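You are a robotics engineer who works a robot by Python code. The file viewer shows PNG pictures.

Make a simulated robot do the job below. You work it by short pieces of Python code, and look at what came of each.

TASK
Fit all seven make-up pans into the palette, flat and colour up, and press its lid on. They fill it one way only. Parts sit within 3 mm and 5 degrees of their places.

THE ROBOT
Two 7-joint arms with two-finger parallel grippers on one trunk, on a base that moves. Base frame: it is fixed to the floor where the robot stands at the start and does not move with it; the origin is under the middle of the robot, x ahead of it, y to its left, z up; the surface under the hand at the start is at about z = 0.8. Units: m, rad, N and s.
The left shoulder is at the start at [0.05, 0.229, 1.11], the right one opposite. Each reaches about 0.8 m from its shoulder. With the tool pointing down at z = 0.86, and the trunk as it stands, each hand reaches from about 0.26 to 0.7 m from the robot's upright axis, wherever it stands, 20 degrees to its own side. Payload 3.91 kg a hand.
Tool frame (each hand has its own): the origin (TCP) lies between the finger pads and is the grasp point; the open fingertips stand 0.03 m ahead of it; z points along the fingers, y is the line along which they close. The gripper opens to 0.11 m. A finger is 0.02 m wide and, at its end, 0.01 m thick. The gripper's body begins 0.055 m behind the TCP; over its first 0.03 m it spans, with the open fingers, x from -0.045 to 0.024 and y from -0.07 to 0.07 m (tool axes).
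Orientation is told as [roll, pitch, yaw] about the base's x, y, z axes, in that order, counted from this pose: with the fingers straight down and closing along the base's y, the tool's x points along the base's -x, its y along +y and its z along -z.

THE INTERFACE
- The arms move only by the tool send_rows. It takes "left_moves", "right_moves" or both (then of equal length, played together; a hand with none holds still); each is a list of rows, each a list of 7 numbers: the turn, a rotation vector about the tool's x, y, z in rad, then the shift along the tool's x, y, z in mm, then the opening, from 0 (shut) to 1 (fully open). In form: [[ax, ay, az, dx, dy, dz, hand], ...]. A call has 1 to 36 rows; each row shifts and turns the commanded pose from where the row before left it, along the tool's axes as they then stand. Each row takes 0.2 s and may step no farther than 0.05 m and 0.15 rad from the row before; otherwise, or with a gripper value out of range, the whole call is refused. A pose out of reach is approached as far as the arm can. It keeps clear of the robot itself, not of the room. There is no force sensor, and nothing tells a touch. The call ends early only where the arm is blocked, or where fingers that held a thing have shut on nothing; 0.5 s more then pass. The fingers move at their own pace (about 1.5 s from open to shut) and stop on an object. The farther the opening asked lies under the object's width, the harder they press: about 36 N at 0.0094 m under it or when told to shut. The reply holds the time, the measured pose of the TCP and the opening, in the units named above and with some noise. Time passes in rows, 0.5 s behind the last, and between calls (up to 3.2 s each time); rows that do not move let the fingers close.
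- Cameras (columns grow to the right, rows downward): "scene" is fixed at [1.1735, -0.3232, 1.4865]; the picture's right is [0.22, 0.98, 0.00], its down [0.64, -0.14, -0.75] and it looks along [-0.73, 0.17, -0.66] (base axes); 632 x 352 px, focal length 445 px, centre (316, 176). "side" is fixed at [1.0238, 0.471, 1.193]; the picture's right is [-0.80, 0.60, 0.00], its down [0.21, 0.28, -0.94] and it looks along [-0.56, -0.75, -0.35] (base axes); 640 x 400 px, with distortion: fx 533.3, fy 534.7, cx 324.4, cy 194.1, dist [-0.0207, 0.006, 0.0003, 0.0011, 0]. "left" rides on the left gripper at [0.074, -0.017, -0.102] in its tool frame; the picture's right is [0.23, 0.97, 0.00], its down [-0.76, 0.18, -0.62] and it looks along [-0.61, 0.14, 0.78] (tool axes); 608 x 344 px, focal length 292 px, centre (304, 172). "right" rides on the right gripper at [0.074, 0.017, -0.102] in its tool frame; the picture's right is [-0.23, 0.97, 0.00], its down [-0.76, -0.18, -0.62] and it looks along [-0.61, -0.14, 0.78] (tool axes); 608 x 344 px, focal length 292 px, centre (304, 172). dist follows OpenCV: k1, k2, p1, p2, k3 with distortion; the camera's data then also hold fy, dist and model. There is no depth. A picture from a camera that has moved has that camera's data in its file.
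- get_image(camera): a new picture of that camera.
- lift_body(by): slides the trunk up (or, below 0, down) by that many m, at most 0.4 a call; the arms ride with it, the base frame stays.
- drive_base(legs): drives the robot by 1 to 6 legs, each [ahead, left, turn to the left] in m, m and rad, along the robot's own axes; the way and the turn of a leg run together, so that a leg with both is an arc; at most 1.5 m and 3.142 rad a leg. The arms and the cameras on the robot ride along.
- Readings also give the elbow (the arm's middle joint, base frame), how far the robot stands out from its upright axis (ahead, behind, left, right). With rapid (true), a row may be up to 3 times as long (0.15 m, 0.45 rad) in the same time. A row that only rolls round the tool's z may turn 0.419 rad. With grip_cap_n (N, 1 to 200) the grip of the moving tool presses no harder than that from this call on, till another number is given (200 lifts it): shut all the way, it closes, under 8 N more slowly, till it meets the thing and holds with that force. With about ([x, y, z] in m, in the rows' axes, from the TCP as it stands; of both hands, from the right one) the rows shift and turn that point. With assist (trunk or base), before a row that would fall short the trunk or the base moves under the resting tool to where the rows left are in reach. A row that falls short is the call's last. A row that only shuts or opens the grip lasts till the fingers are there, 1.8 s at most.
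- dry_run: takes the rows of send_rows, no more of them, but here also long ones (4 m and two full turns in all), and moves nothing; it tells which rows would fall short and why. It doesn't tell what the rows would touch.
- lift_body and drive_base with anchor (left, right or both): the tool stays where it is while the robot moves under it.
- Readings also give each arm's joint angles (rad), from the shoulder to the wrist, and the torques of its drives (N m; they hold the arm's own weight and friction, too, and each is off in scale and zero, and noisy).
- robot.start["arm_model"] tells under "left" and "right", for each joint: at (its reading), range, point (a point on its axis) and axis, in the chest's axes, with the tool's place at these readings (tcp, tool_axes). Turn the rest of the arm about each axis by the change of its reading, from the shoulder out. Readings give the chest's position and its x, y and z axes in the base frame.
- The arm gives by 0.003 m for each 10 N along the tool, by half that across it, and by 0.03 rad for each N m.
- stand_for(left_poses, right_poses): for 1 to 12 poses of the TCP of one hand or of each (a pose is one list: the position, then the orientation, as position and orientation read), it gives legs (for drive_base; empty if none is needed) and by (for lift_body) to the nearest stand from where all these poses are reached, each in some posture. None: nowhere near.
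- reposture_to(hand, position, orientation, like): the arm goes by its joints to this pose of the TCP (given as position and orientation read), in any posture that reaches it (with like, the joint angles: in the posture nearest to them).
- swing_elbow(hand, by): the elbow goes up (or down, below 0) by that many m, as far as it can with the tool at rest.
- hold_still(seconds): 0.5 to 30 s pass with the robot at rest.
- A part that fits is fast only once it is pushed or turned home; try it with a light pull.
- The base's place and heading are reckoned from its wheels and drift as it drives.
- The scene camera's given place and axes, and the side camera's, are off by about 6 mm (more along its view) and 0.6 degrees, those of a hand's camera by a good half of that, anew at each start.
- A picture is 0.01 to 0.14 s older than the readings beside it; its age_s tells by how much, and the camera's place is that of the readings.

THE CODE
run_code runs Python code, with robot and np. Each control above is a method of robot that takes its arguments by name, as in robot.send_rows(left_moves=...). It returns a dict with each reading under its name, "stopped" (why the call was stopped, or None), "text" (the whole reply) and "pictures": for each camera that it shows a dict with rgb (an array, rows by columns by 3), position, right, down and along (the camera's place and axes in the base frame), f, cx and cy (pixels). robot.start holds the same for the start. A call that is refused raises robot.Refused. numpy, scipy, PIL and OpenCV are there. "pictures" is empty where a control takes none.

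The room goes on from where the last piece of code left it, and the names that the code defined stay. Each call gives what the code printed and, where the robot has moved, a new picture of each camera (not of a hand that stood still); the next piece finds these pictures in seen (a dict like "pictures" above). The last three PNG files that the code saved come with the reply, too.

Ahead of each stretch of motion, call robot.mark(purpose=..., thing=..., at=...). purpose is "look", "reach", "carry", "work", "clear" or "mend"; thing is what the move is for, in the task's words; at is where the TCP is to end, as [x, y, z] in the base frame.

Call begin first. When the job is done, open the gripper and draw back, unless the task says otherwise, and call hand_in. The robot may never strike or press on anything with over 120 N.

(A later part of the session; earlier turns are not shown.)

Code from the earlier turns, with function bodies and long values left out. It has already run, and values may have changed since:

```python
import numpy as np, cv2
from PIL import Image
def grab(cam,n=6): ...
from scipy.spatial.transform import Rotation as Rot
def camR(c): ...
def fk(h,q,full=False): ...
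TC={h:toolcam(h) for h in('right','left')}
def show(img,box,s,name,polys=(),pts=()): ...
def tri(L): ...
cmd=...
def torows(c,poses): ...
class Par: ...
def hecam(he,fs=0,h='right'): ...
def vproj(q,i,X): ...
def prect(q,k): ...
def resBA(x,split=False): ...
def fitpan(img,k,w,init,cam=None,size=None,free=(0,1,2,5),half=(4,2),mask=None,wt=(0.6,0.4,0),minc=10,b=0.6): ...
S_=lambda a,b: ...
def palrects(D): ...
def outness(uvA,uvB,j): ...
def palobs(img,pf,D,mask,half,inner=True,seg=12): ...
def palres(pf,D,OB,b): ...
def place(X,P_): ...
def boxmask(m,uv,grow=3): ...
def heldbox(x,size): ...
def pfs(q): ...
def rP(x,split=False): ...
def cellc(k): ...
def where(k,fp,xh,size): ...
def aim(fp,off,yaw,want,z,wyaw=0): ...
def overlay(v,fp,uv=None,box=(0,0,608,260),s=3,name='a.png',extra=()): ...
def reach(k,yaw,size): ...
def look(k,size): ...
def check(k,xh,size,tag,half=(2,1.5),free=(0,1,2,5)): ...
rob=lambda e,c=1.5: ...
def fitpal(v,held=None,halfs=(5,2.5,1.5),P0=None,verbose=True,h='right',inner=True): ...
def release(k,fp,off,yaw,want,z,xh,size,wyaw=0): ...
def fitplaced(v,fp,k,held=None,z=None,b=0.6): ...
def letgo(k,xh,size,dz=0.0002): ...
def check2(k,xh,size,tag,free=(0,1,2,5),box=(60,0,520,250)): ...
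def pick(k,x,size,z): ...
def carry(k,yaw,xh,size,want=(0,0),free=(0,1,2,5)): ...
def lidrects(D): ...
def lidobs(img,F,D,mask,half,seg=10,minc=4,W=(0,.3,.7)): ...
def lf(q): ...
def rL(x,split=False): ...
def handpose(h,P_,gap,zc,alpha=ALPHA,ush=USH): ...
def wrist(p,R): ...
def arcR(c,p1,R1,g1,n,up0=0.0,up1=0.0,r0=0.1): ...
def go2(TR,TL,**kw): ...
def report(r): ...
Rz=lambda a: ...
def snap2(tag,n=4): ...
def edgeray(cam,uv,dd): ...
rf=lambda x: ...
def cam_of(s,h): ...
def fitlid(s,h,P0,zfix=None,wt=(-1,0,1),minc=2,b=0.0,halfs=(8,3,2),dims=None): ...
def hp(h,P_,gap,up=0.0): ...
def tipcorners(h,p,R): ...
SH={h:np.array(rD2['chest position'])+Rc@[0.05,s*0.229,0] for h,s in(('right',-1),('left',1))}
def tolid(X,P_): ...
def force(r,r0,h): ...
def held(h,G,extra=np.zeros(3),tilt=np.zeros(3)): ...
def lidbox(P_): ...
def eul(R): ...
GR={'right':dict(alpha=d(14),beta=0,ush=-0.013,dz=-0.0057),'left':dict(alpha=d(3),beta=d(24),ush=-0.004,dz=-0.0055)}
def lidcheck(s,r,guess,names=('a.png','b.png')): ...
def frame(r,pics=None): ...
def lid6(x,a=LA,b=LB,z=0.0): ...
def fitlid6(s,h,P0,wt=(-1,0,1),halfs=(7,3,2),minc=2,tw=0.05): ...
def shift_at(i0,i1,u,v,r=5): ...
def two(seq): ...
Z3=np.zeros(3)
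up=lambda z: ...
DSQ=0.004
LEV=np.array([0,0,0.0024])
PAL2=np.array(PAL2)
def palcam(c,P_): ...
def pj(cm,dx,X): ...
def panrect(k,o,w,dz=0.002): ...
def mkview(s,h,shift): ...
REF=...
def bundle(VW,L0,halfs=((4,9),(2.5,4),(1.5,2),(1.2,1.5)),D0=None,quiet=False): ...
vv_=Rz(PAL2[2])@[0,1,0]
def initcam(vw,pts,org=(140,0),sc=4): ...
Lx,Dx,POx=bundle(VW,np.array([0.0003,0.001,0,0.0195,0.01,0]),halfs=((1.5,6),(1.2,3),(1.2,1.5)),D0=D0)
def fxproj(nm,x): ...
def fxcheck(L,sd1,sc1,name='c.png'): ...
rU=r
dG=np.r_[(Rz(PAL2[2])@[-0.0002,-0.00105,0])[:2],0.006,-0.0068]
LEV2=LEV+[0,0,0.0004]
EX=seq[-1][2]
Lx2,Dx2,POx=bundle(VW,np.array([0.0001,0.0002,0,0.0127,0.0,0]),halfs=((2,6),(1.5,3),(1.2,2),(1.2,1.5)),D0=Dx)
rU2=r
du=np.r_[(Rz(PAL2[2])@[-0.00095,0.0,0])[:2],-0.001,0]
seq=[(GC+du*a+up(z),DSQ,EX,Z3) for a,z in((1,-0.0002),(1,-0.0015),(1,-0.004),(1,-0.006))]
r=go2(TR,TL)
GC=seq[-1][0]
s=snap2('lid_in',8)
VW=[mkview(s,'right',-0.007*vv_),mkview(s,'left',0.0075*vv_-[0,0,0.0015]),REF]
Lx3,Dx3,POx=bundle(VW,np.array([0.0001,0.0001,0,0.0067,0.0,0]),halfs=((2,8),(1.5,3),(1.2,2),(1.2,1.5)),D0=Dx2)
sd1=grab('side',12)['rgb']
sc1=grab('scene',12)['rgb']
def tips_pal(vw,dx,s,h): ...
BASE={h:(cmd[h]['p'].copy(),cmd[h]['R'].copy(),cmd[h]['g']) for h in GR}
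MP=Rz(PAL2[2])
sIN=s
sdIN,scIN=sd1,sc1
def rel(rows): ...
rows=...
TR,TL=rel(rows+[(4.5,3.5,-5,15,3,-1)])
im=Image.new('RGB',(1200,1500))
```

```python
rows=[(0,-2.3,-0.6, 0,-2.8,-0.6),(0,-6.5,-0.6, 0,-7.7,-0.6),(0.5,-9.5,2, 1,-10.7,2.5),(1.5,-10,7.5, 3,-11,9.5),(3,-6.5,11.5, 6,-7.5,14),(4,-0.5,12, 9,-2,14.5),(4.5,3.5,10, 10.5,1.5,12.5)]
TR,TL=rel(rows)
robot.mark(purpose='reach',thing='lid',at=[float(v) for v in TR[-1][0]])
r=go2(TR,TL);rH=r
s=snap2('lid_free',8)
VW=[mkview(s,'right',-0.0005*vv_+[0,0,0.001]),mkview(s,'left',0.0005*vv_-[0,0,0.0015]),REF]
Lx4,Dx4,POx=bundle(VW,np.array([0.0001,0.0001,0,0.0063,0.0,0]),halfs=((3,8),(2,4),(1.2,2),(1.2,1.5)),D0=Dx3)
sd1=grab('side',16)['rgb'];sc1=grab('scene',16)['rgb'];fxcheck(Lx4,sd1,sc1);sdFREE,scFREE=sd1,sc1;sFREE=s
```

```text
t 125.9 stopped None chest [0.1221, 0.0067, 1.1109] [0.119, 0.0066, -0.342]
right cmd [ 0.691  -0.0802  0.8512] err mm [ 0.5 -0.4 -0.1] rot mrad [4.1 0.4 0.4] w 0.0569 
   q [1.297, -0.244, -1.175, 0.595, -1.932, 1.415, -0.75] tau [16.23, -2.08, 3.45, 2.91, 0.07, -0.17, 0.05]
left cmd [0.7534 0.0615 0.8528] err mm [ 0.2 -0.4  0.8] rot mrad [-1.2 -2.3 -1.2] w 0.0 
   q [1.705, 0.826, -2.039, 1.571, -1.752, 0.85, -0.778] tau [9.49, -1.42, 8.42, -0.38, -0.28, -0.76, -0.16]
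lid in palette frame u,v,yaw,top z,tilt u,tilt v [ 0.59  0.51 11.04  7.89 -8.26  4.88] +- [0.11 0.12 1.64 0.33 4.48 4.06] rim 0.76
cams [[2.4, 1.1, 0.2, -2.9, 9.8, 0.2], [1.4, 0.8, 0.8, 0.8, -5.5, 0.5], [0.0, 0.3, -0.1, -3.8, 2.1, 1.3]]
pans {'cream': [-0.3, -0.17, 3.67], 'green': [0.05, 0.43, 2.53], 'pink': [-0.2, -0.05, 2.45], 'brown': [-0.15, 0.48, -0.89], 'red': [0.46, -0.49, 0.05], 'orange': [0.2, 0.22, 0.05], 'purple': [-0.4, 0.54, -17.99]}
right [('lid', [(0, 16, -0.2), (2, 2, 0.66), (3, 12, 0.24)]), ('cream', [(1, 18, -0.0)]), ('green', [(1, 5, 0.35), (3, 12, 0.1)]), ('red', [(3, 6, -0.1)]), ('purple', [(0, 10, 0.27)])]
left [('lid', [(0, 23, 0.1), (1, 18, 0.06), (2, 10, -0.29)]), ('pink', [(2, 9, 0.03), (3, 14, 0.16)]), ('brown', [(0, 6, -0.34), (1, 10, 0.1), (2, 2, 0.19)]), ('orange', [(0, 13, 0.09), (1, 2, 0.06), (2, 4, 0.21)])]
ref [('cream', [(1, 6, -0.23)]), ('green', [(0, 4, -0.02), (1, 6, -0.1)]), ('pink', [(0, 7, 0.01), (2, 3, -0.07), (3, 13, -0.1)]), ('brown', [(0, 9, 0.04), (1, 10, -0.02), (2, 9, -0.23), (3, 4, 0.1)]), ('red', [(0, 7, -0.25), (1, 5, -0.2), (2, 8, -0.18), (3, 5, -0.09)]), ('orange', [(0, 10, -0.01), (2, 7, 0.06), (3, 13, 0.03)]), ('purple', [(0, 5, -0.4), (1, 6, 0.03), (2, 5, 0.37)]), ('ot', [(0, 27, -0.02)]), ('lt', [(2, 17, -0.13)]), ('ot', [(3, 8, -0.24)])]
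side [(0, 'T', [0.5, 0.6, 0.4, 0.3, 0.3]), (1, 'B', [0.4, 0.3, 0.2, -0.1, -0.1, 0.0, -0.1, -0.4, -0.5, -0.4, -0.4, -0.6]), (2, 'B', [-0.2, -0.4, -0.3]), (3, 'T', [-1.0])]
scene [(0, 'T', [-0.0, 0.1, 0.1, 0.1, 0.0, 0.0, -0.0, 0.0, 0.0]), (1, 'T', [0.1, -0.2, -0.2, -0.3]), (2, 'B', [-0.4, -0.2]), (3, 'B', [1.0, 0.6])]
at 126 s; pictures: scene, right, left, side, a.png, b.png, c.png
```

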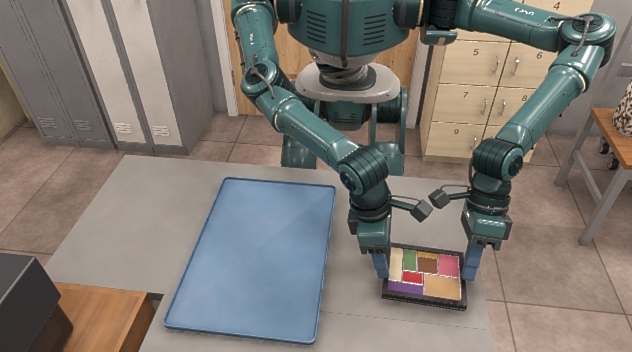

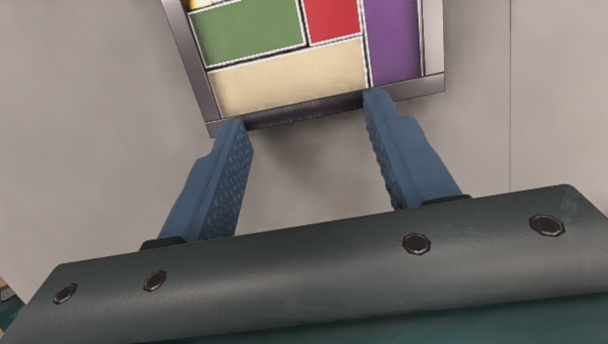

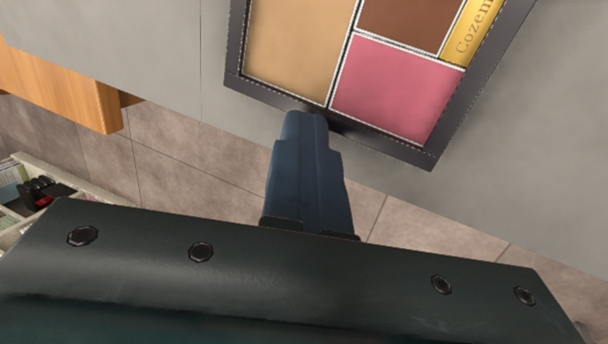

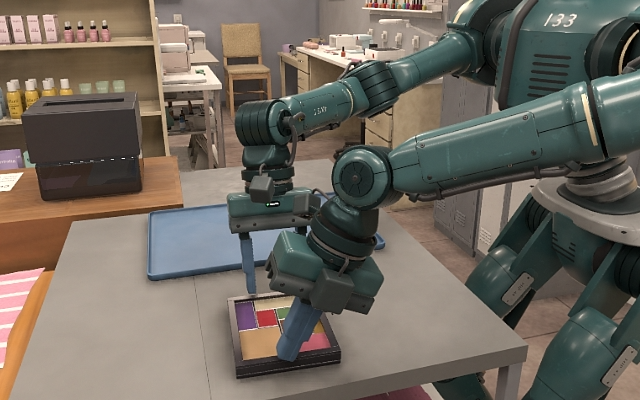

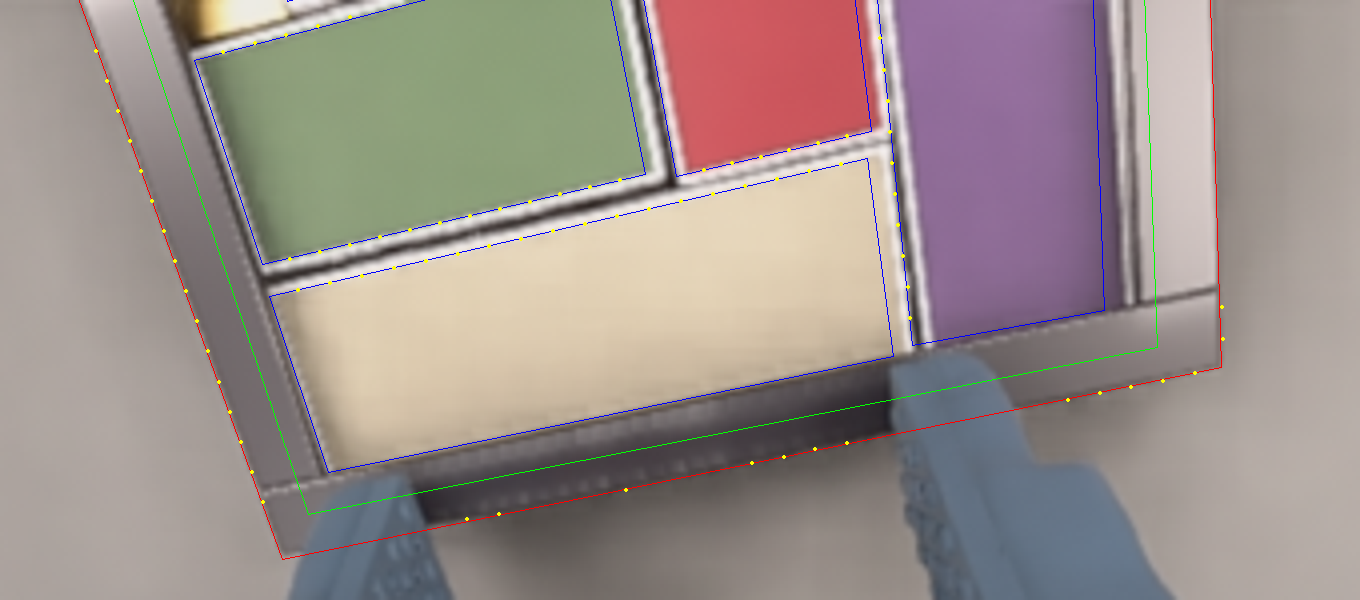

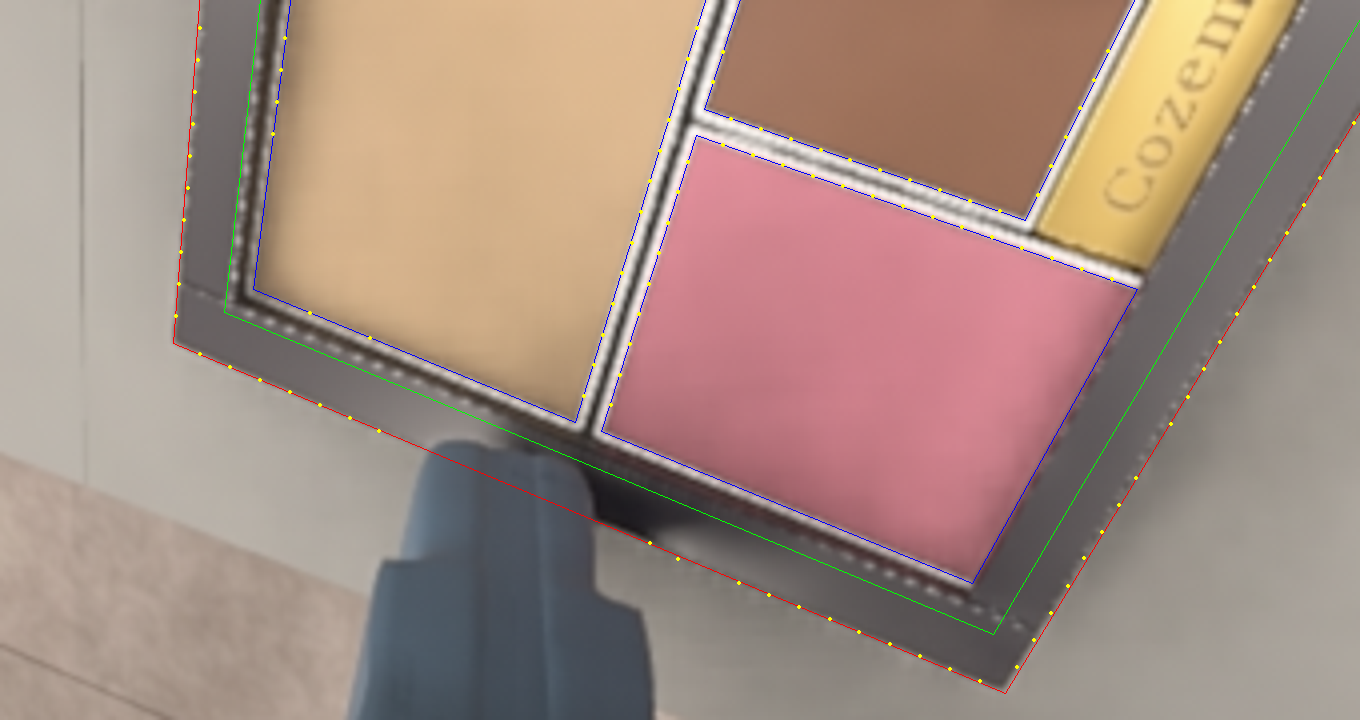

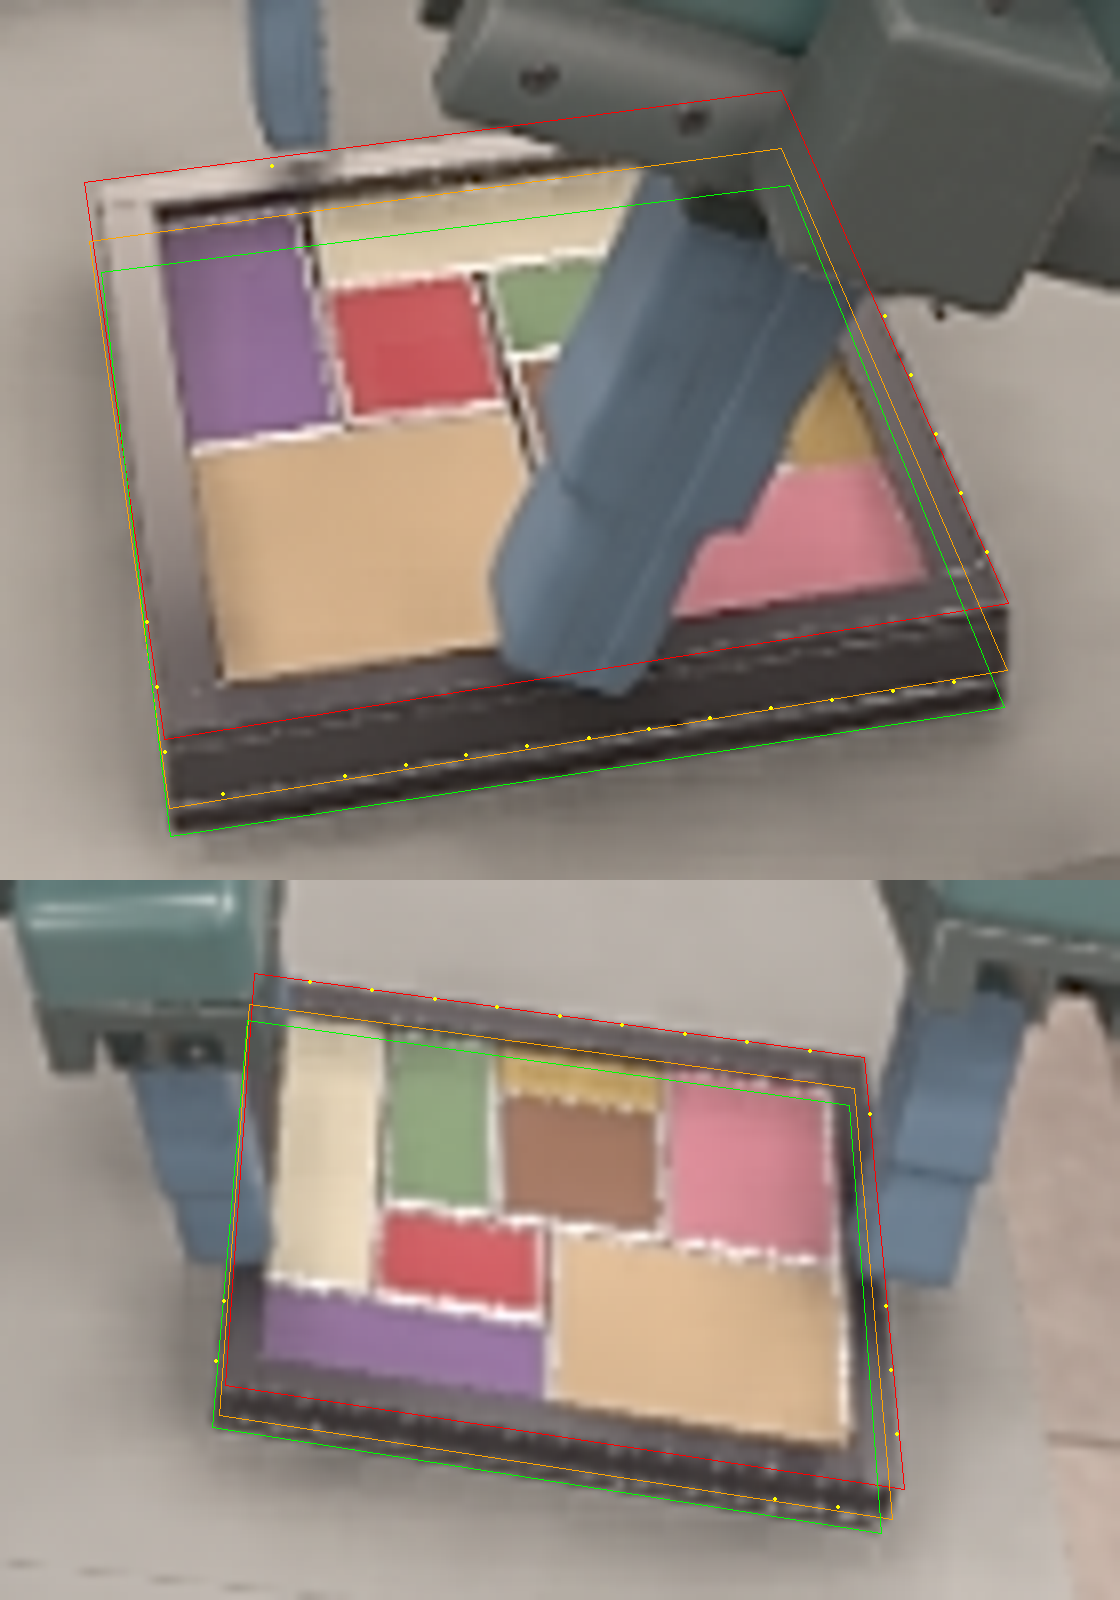

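```python
Dr=initcam(VW[0],[('cream',1,(280,295)),('cream',2,(881,157)),('green',0,(270,262)),('green',3,(656,173)),('red',0,(686,176)),('red',3,(880,130)),('green',1,(200,60))])
D0=Dx4.copy();D0[0]=Dr
Lx4,Dx4,POx=bundle(VW,np.array([0.0001,0.0001,0,0.0066,0.0,0]),halfs=((1.5,5),(1.5,3),(1.2,2),(1.2,1.5)),D0=D0)
for i,h in enumerate(GR):
    print(h,(tips_pal(VW[i],Dx4[i],s,h)*1000).round(1).tolist(),'\n   cmd',(tolid(tipcorners(h,cmd[h]['p'],cmd[h]['R']),PAL2)*1000).round(1).tolist())
im=Image.new('RGB',(1120,1600));im.paste(show(128+3*(sdFREE-sdIN),(215,275,355,385),8,None),(0,0));im.paste(show(128+3*(scFREE-scIN),(355,230,495,320),8,None),(0,880));im.save('c.png')
# joint compliance from the squeeze load
for h in GR:
    print(h,'squeeze was',(force(sIN['read'],rH,h)@MP).round(1))
    P_,R_,pts,ax=fk(h,rH[h+'_joint angles'],True);J=np.cross(ax,P_+R_[:,2]*0.03-pts)@np.array(rH['chest axes'])@MP
    for kk in([1500,1500,700,700,150,150,150],[1000,1000,1000,1000,150,150,150]):
        C=J.T@np.diag(1/np.array(kk,float))@J;print((C*1e4).round(1).tolist())
```

```text
[-1.3 -0.5 -1.1 -1.2  0.1  1.3  0.1 -0.2  0.1  0.4  0.9  0.7  1.1 -0.5
  0.3  0.3  0.1 -0.2  0.  -0.4]
lid in palette frame u,v,yaw,top z,tilt u,tilt v [ 0.05  0.55  2.82  7.39 -0.17  2.22] +- [0.1  0.11 1.4  0.24 3.22 3.56] rim 0.76
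cams [[1.4, 1.0, -1.0, -2.6, 2.6, -4.8], [1.2, 0.7, 1.2, -0.1, 0.9, -2.5], [-0.0, 0.3, -0.1, -3.5, 0.5, 0.7]]
pans {'cream': [-0.19, -0.08, -0.71], 'green': [0.0, 0.48, 1.72], 'pink': [-0.19, -0.01, 0.06], 'brown': [-0.23, 0.51, -1.52], 'red': [0.41, -0.54, -0.95], 'orange': [0.19, 0.17, -1.51], 'purple': [-0.04, 0.51, -2.62]}
right [('lid', [(0, 16, -0.11), (2, 2, 0.03), (3, 12, 0.17)]), ('cream', [(1, 19, 0.01), (2, 6, 0.04)]), ('green', [(1, 5, 0.04), (2, 4, -0.03), (3, 12, -0.01)]), ('red', [(0, 4, -0.01), (2, 3, -0.06), (3, 6, -0.01)]), ('purple', [(0, 10, -0.03), (2, 8, -0.05)])]
left [('lid', [(0, 23, 0.01), (1, 18, 0.03), (2, 10, -0.11)]), ('pink', [(1, 11, 0.01), (2, 9, 0.06), (3, 14, 0.09)]), ('brown', [(0, 6, -0.02), (1, 10, 0.07), (2, 2, 0.25)]), ('orange', [(0, 13, 0.13), (1, 2, -0.12), (2, 8, 0.13)])]
ref [('cream', [(1, 6, -0.24)]), ('green', [(0, 4, -0.03), (1, 6, -0.11)]), ('pink', [(0, 7, 0.06), (2, 3, -0.09), (3, 13, -0.07)]), ('brown', [(0, 9, -0.05), (1, 10, -0.02), (2, 9, -0.13), (3, 4, 0.12)]), ('red', [(0, 7, -0.2), (1, 5, -0.11), (2, 7, -0.16), (3, 5, -0.1)]), ('orange', [(0, 10, 0.05), (2, 7, 0.16), (3, 13, 0.01)]), ('purple', [(0, 2, -0.03), (1, 6, 0.01), (2, 5, 0.2)]), ('ot', [(0, 27, -0.0)]), ('lt', [(2, 17, -0.12)]), ('ot', [(3, 8, -0.2)])]
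right [[29.8, -61.7, 13.4], [-46.2, -62.6, 13.7], [30.0, -81.1, 8.5], [-46.0, -82.0, 8.8]] 
   cmd [[28.7, -62.3, 13.3], [-47.3, -63.5, 13.3], [29.0, -81.7, 8.5], [-47.0, -82.9, 8.5]]
left [[-3.4, 64.4, 10.4], [14.9, 64.6, 18.6], [-3.2, 84.3, 9.5], [15.0, 84.6, 17.7]] 
   cmd [[-4.8, 63.2, 10.7], [13.5, 63.5, 18.9], [-4.7, 83.1, 9.8], [13.6, 83.5, 17.9]]
right squeeze was [-0.5 11.9  0.2]
[[5.0, -1.8, 0.4], [-1.8, 6.3, 2.2], [0.4, 2.2, 3.0]]
[[5.6, -2.3, 0.9], [-2.3, 6.9, 2.1], [0.9, 2.1, 3.6]]
left squeeze was [ -0.4 -13.8  -0.5]
[[4.2, -0.2, 3.4], [-0.2, 6.8, -1.2], [3.4, -1.2, 4.4]]
[[4.0, -0.5, 3.5], [-0.5, 6.8, -0.9], [3.5, -0.9, 4.8]]
at 126 s; pictures: a.png, b.png, c.png
```

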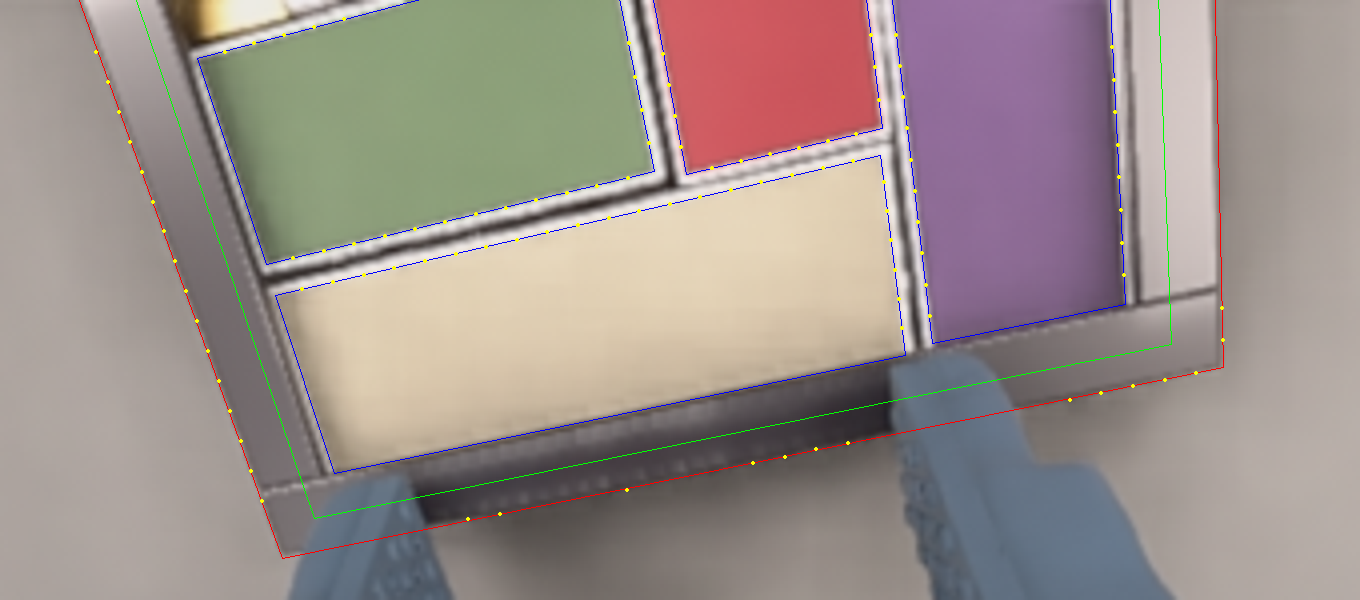

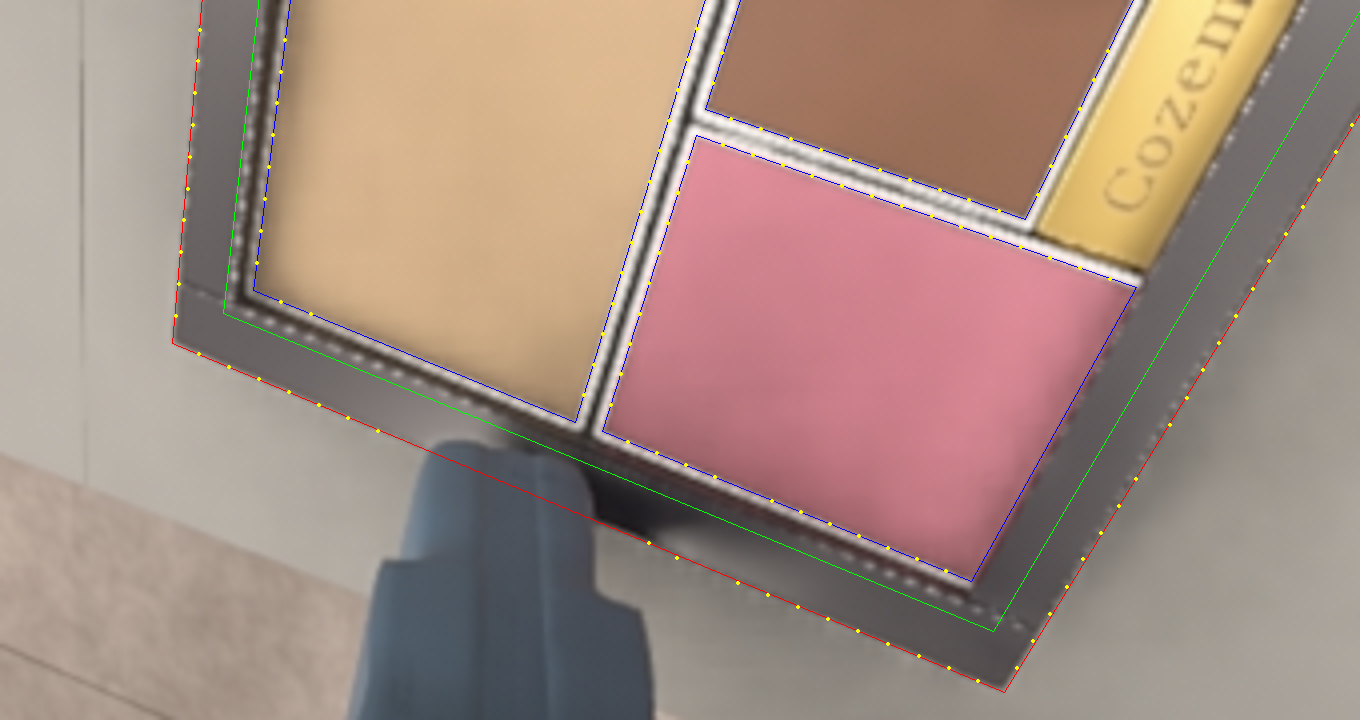

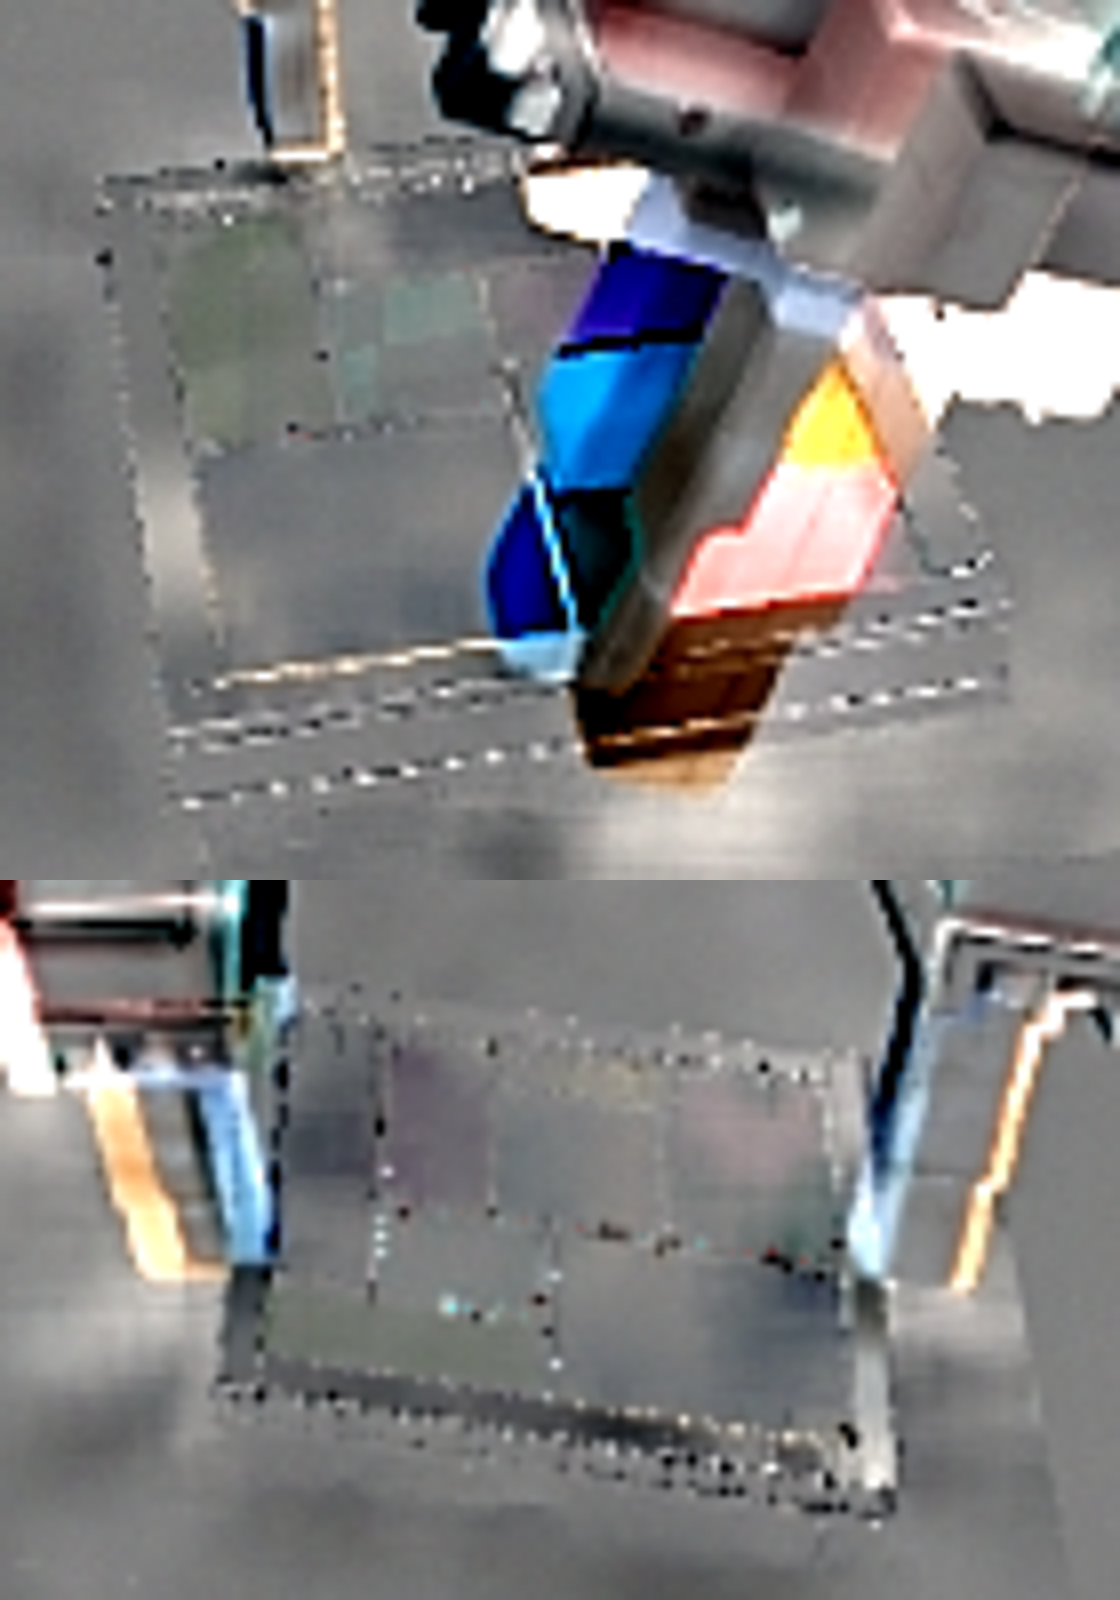

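```python
H0=np.array(rows[-1]);TCH=H0+[0,0,-3.9,0,0.5,-2.8];OV=np.array([-2.2,-2.0,-6.5,-7.0,-0.7,-9.8])
rows=[H0+(TCH-H0)*0.6,TCH+OV*0.1,TCH+OV*0.45,TCH+OV*0.8,TCH+OV,TCH+OV]
TR,TL=rel(rows)
robot.mark(purpose='work',thing='lid',at=[float(v) for v in TR[-1][0]])
r=go2(TR,TL);rP=r
for h in GR: print(h,(force(r,rH,h)@MP).round(1))
s=snap2('lid_press',6);sPR=s
sdPR=grab('side',12)['rgb'];scPR=grab('scene',12)['rgb']
im=Image.new('RGB',(1120,1600));im.paste(show(128+3*(sdPR-sdFREE),(215,275,355,385),8,None),(0,0));im.paste(show(128+3*(scPR-scFREE),(355,230,495,320),8,None),(0,880));im.save('b.png')
fxcheck(Lx4,sdPR,scPR)
```

```text
t 127.4 stopped None chest [0.1217, 0.0065, 1.111] [0.1191, 0.0066, -0.342]
right cmd [ 0.6882 -0.0811  0.8408] err mm [1.5 0.8 5.1] rot mrad [ 5.8 -8.7 -1.6] w 0.0567 
   q [1.283, -0.234, -1.18, 0.614, -1.937, 1.4, -0.744] tau [10.94, -2.11, 1.85, 1.95, 0.31, 1.06, -0.01]
left cmd [0.7471 0.0645 0.8402] err mm [ 3.9 -2.7  5.9] rot mrad [-13.2 -22.2   1.9] w 0.0 
   q [1.691, 0.836, -2.042, 1.59, -1.799, 0.824, -0.744] tau [3.68, -0.72, 0.78, 1.25, 1.67, 1.37, -0.23]
right [-4.6 -1.7 -7.2]
left [-10.5   0.2 -11. ]
side [(0, 'T', [0.2, 0.1, 0.2, 0.2]), (1, 'B', [0.2, 0.4, 0.2, 0.3, -0.0]), (2, 'B', [-0.5, -0.5, -0.5]), (3, 'T', [])]
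scene [(0, 'T', [-0.4, -0.4, -0.3, -0.3, -0.3, -0.3, -0.3, -0.3, -0.2]), (1, 'T', [-0.9, -0.6, -0.5, -0.3]), (2, 'B', []), (3, 'B', [0.8, 0.6, -0.8])]
at 127 s; pictures: scene, right, left, side, b.png, c.png
```

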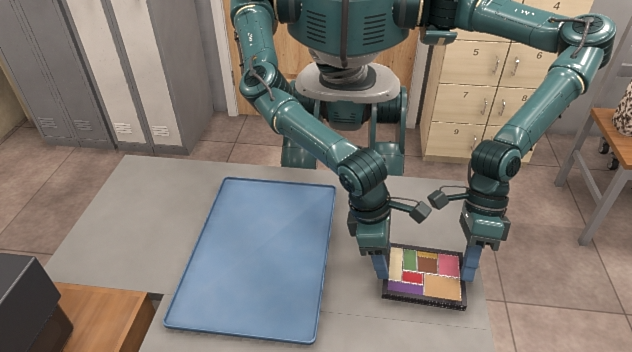

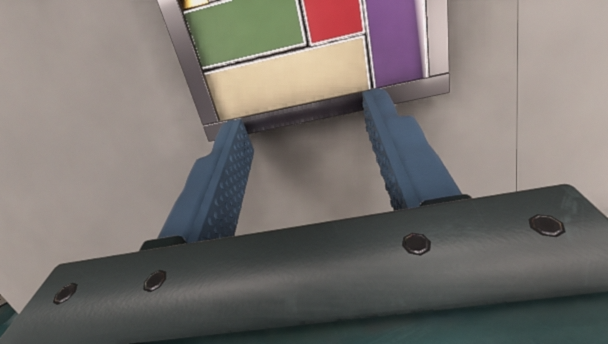

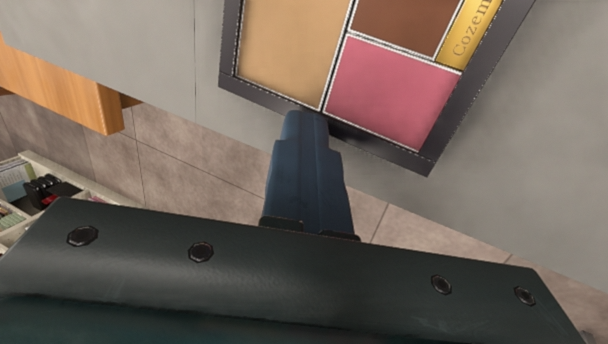

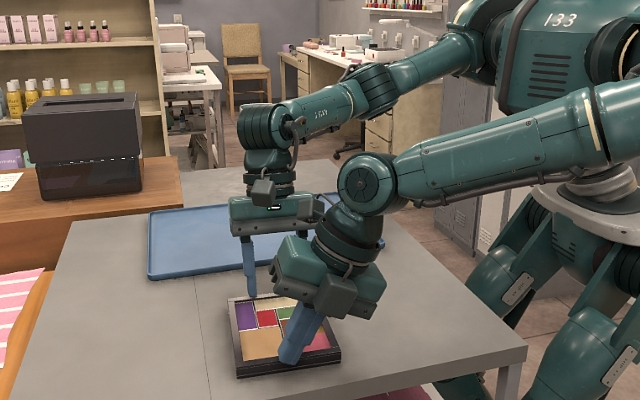

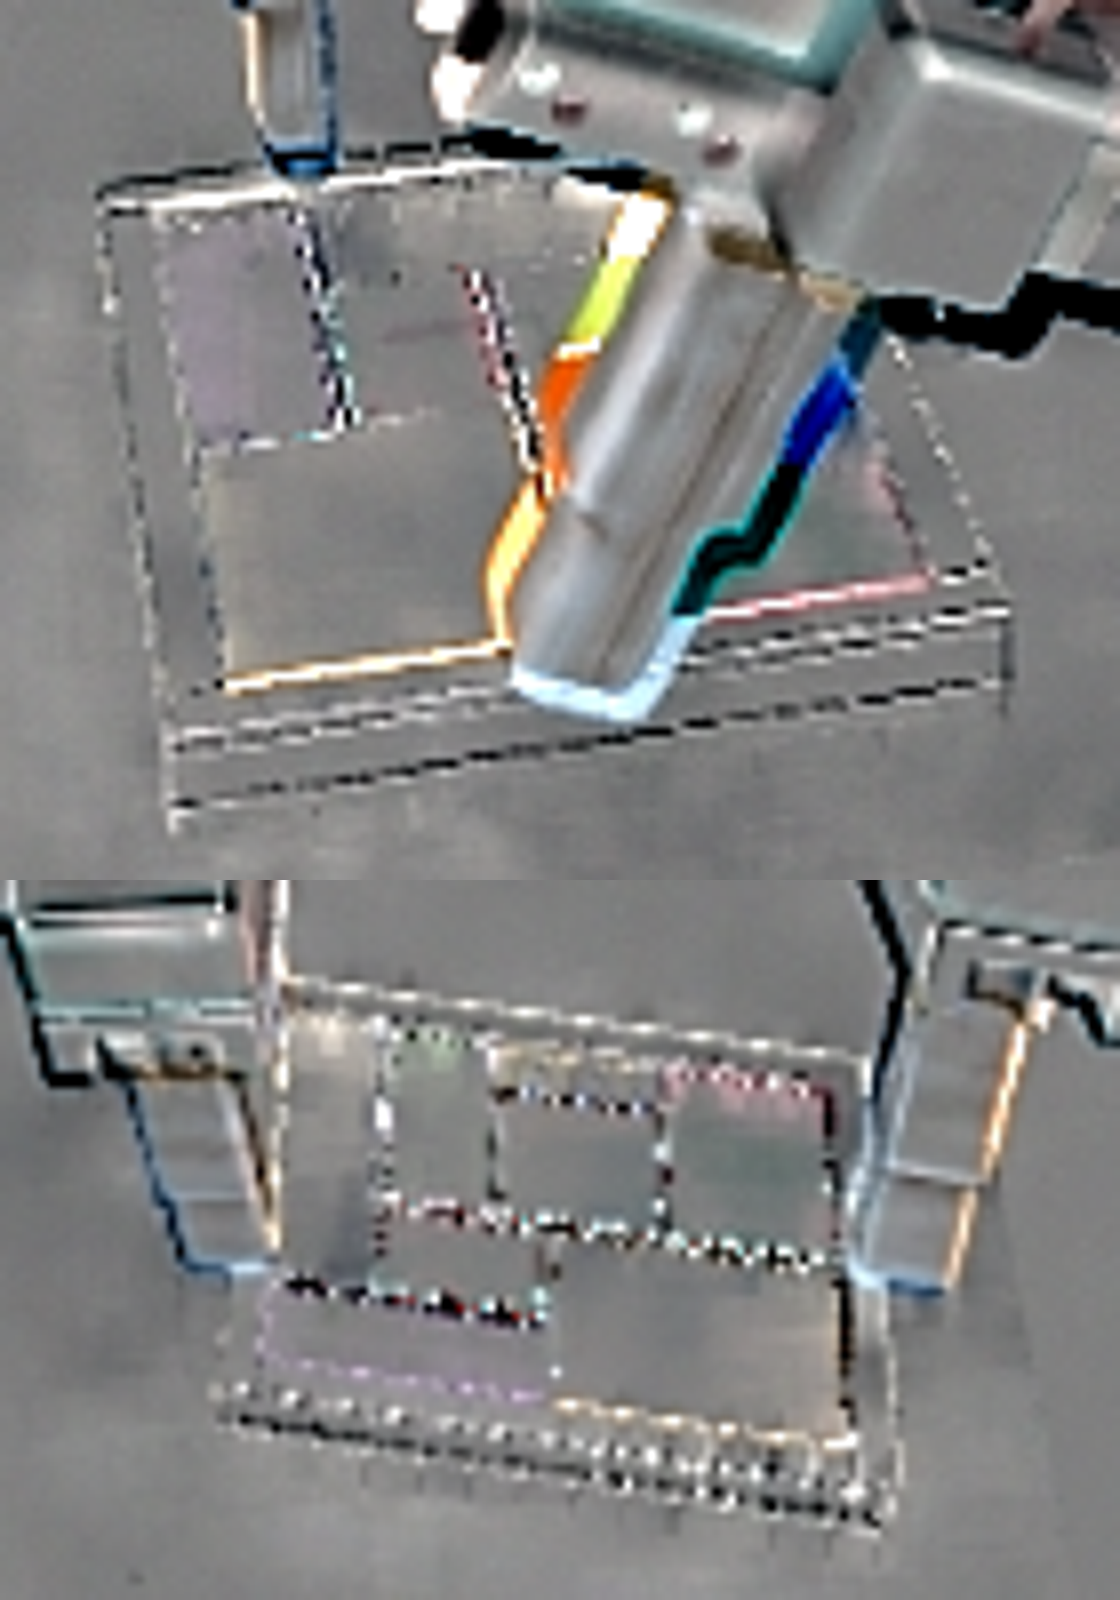

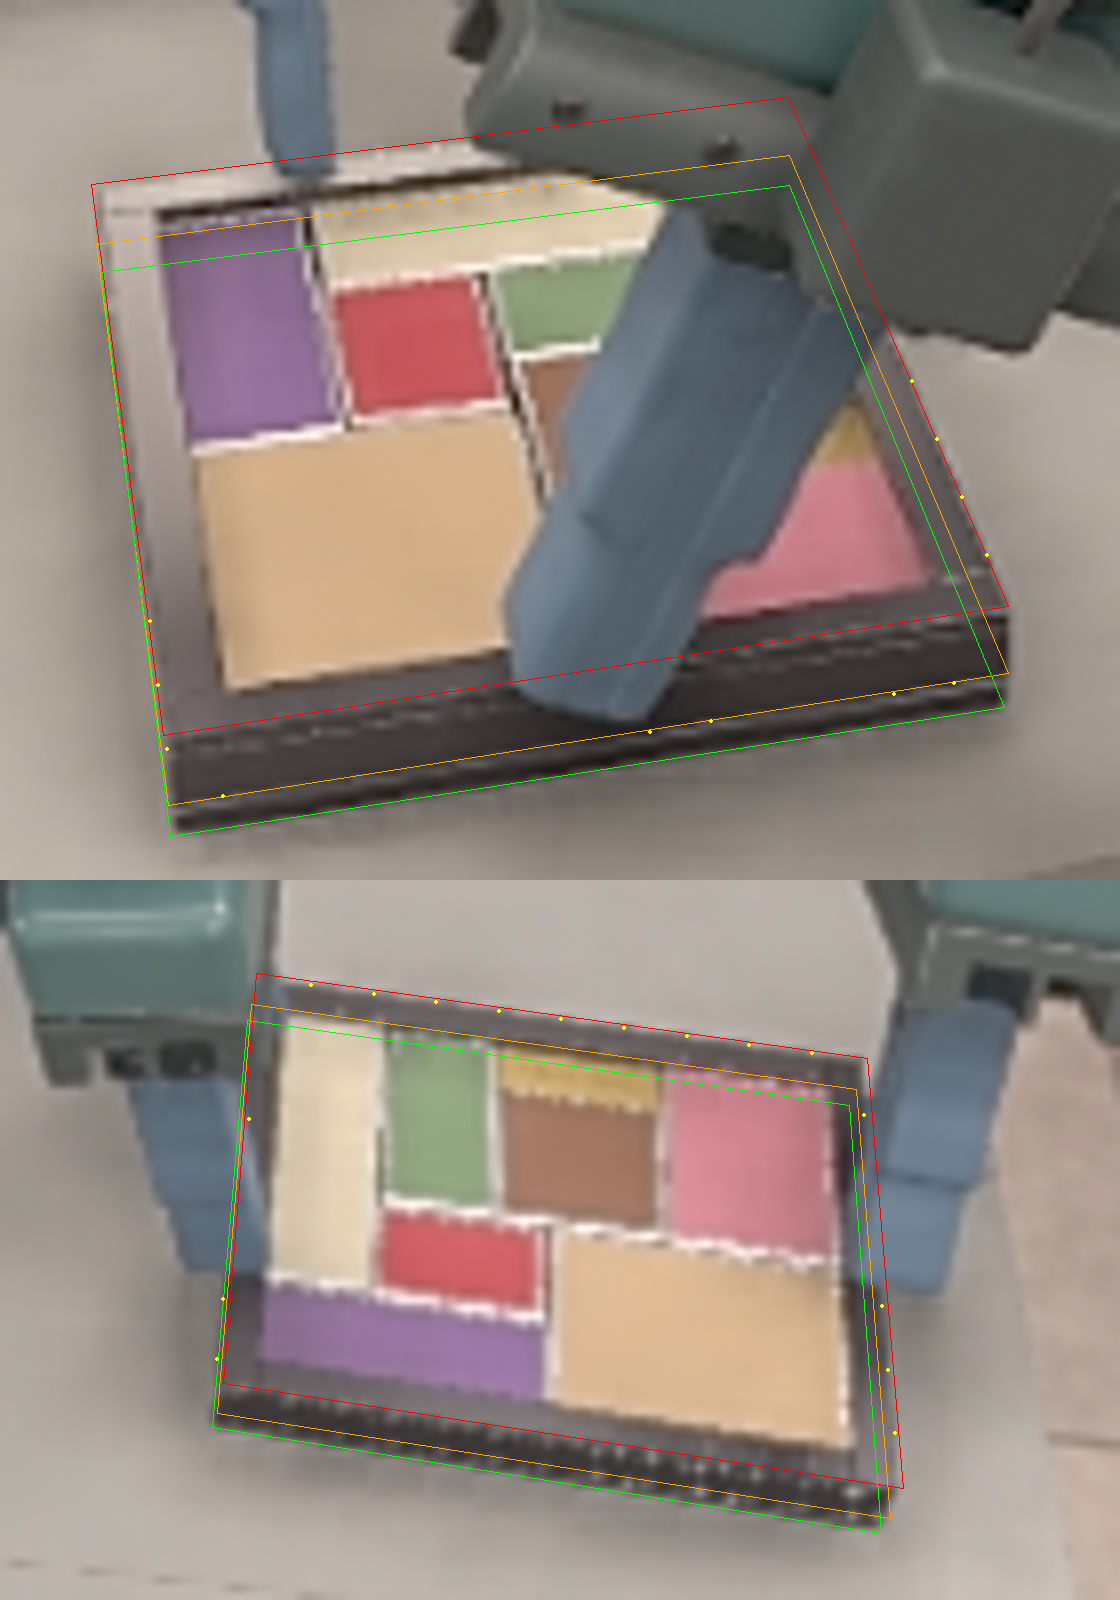

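```python
P1=TCH+OV;P2=TCH+np.array([-0.4,-3.6,-14.0,-4.2,-1.5,-13.5])
rows=[P1+(P2-P1)*t for t in(0.4,0.8,1)]
TR,TL=rel(rows)
robot.mark(purpose='work',thing='lid',at=[float(v) for v in TR[-1][0]])
r=go2(TR,TL);rP2=r
for h in GR: print(h,(force(r,rH,h)@MP).round(1))
s=snap2('lid_press2',6);sPR2=s
sdPR2=grab('side',12)['rgb'];scPR2=grab('scene',12)['rgb']
im=Image.new('RGB',(1120,1600));im.paste(show(128+3*(sdPR2-sdPR),(215,275,355,385),8,None),(0,0));im.paste(show(128+3*(scPR2-scPR),(355,230,495,320),8,None),(0,880));im.save('b.png')
fxcheck(Lx4,sdPR2,scPR2)
```

```text
t 128.4 stopped None chest [0.1192, 0.0067, 1.1108] [0.1189, 0.0066, -0.342]
right cmd [ 0.6892 -0.0833  0.8333] err mm [ 0.4  2.8 12.2] rot mrad [ 14.8 -10.3  -0.1] w 0.0567 
   q [1.283, -0.237, -1.176, 0.6, -1.929, 1.393, -0.757] tau [6.09, 0.84, -0.63, -0.85, -0.88, 1.16, -0.05]
left cmd [0.75   0.0641 0.8365] err mm [ 0.8 -2.2  9.1] rot mrad [-13.  -16.8  -0.3] w 0.0 
   q [1.709, 0.826, -2.072, 1.58, -1.775, 0.806, -0.75] tau [3.81, -1.15, 0.33, 0.51, 1.08, 0.83, -0.29]
right [ -0.9  -2.6 -18.8]
left [ -4.1   0.2 -15.3]
side [(0, 'T', [0.4, 0.3, 0.3, 0.4]), (1, 'B', [0.2, 0.3, 0.2, 0.2, 0.3, -0.0]), (2, 'B', [-0.8, -0.7, -0.7]), (3, 'T', [])]
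scene [(0, 'T', [-0.4, -0.3, -0.3, -0.3, -0.3, -0.2, -0.2, -0.2, -0.2]), (1, 'T', [-0.9, -0.6, -0.5, -0.3]), (2, 'B', [-0.1]), (3, 'B', [0.7, 0.6, -0.6])]
at 128 s; pictures: scene, side, b.png, c.png
```

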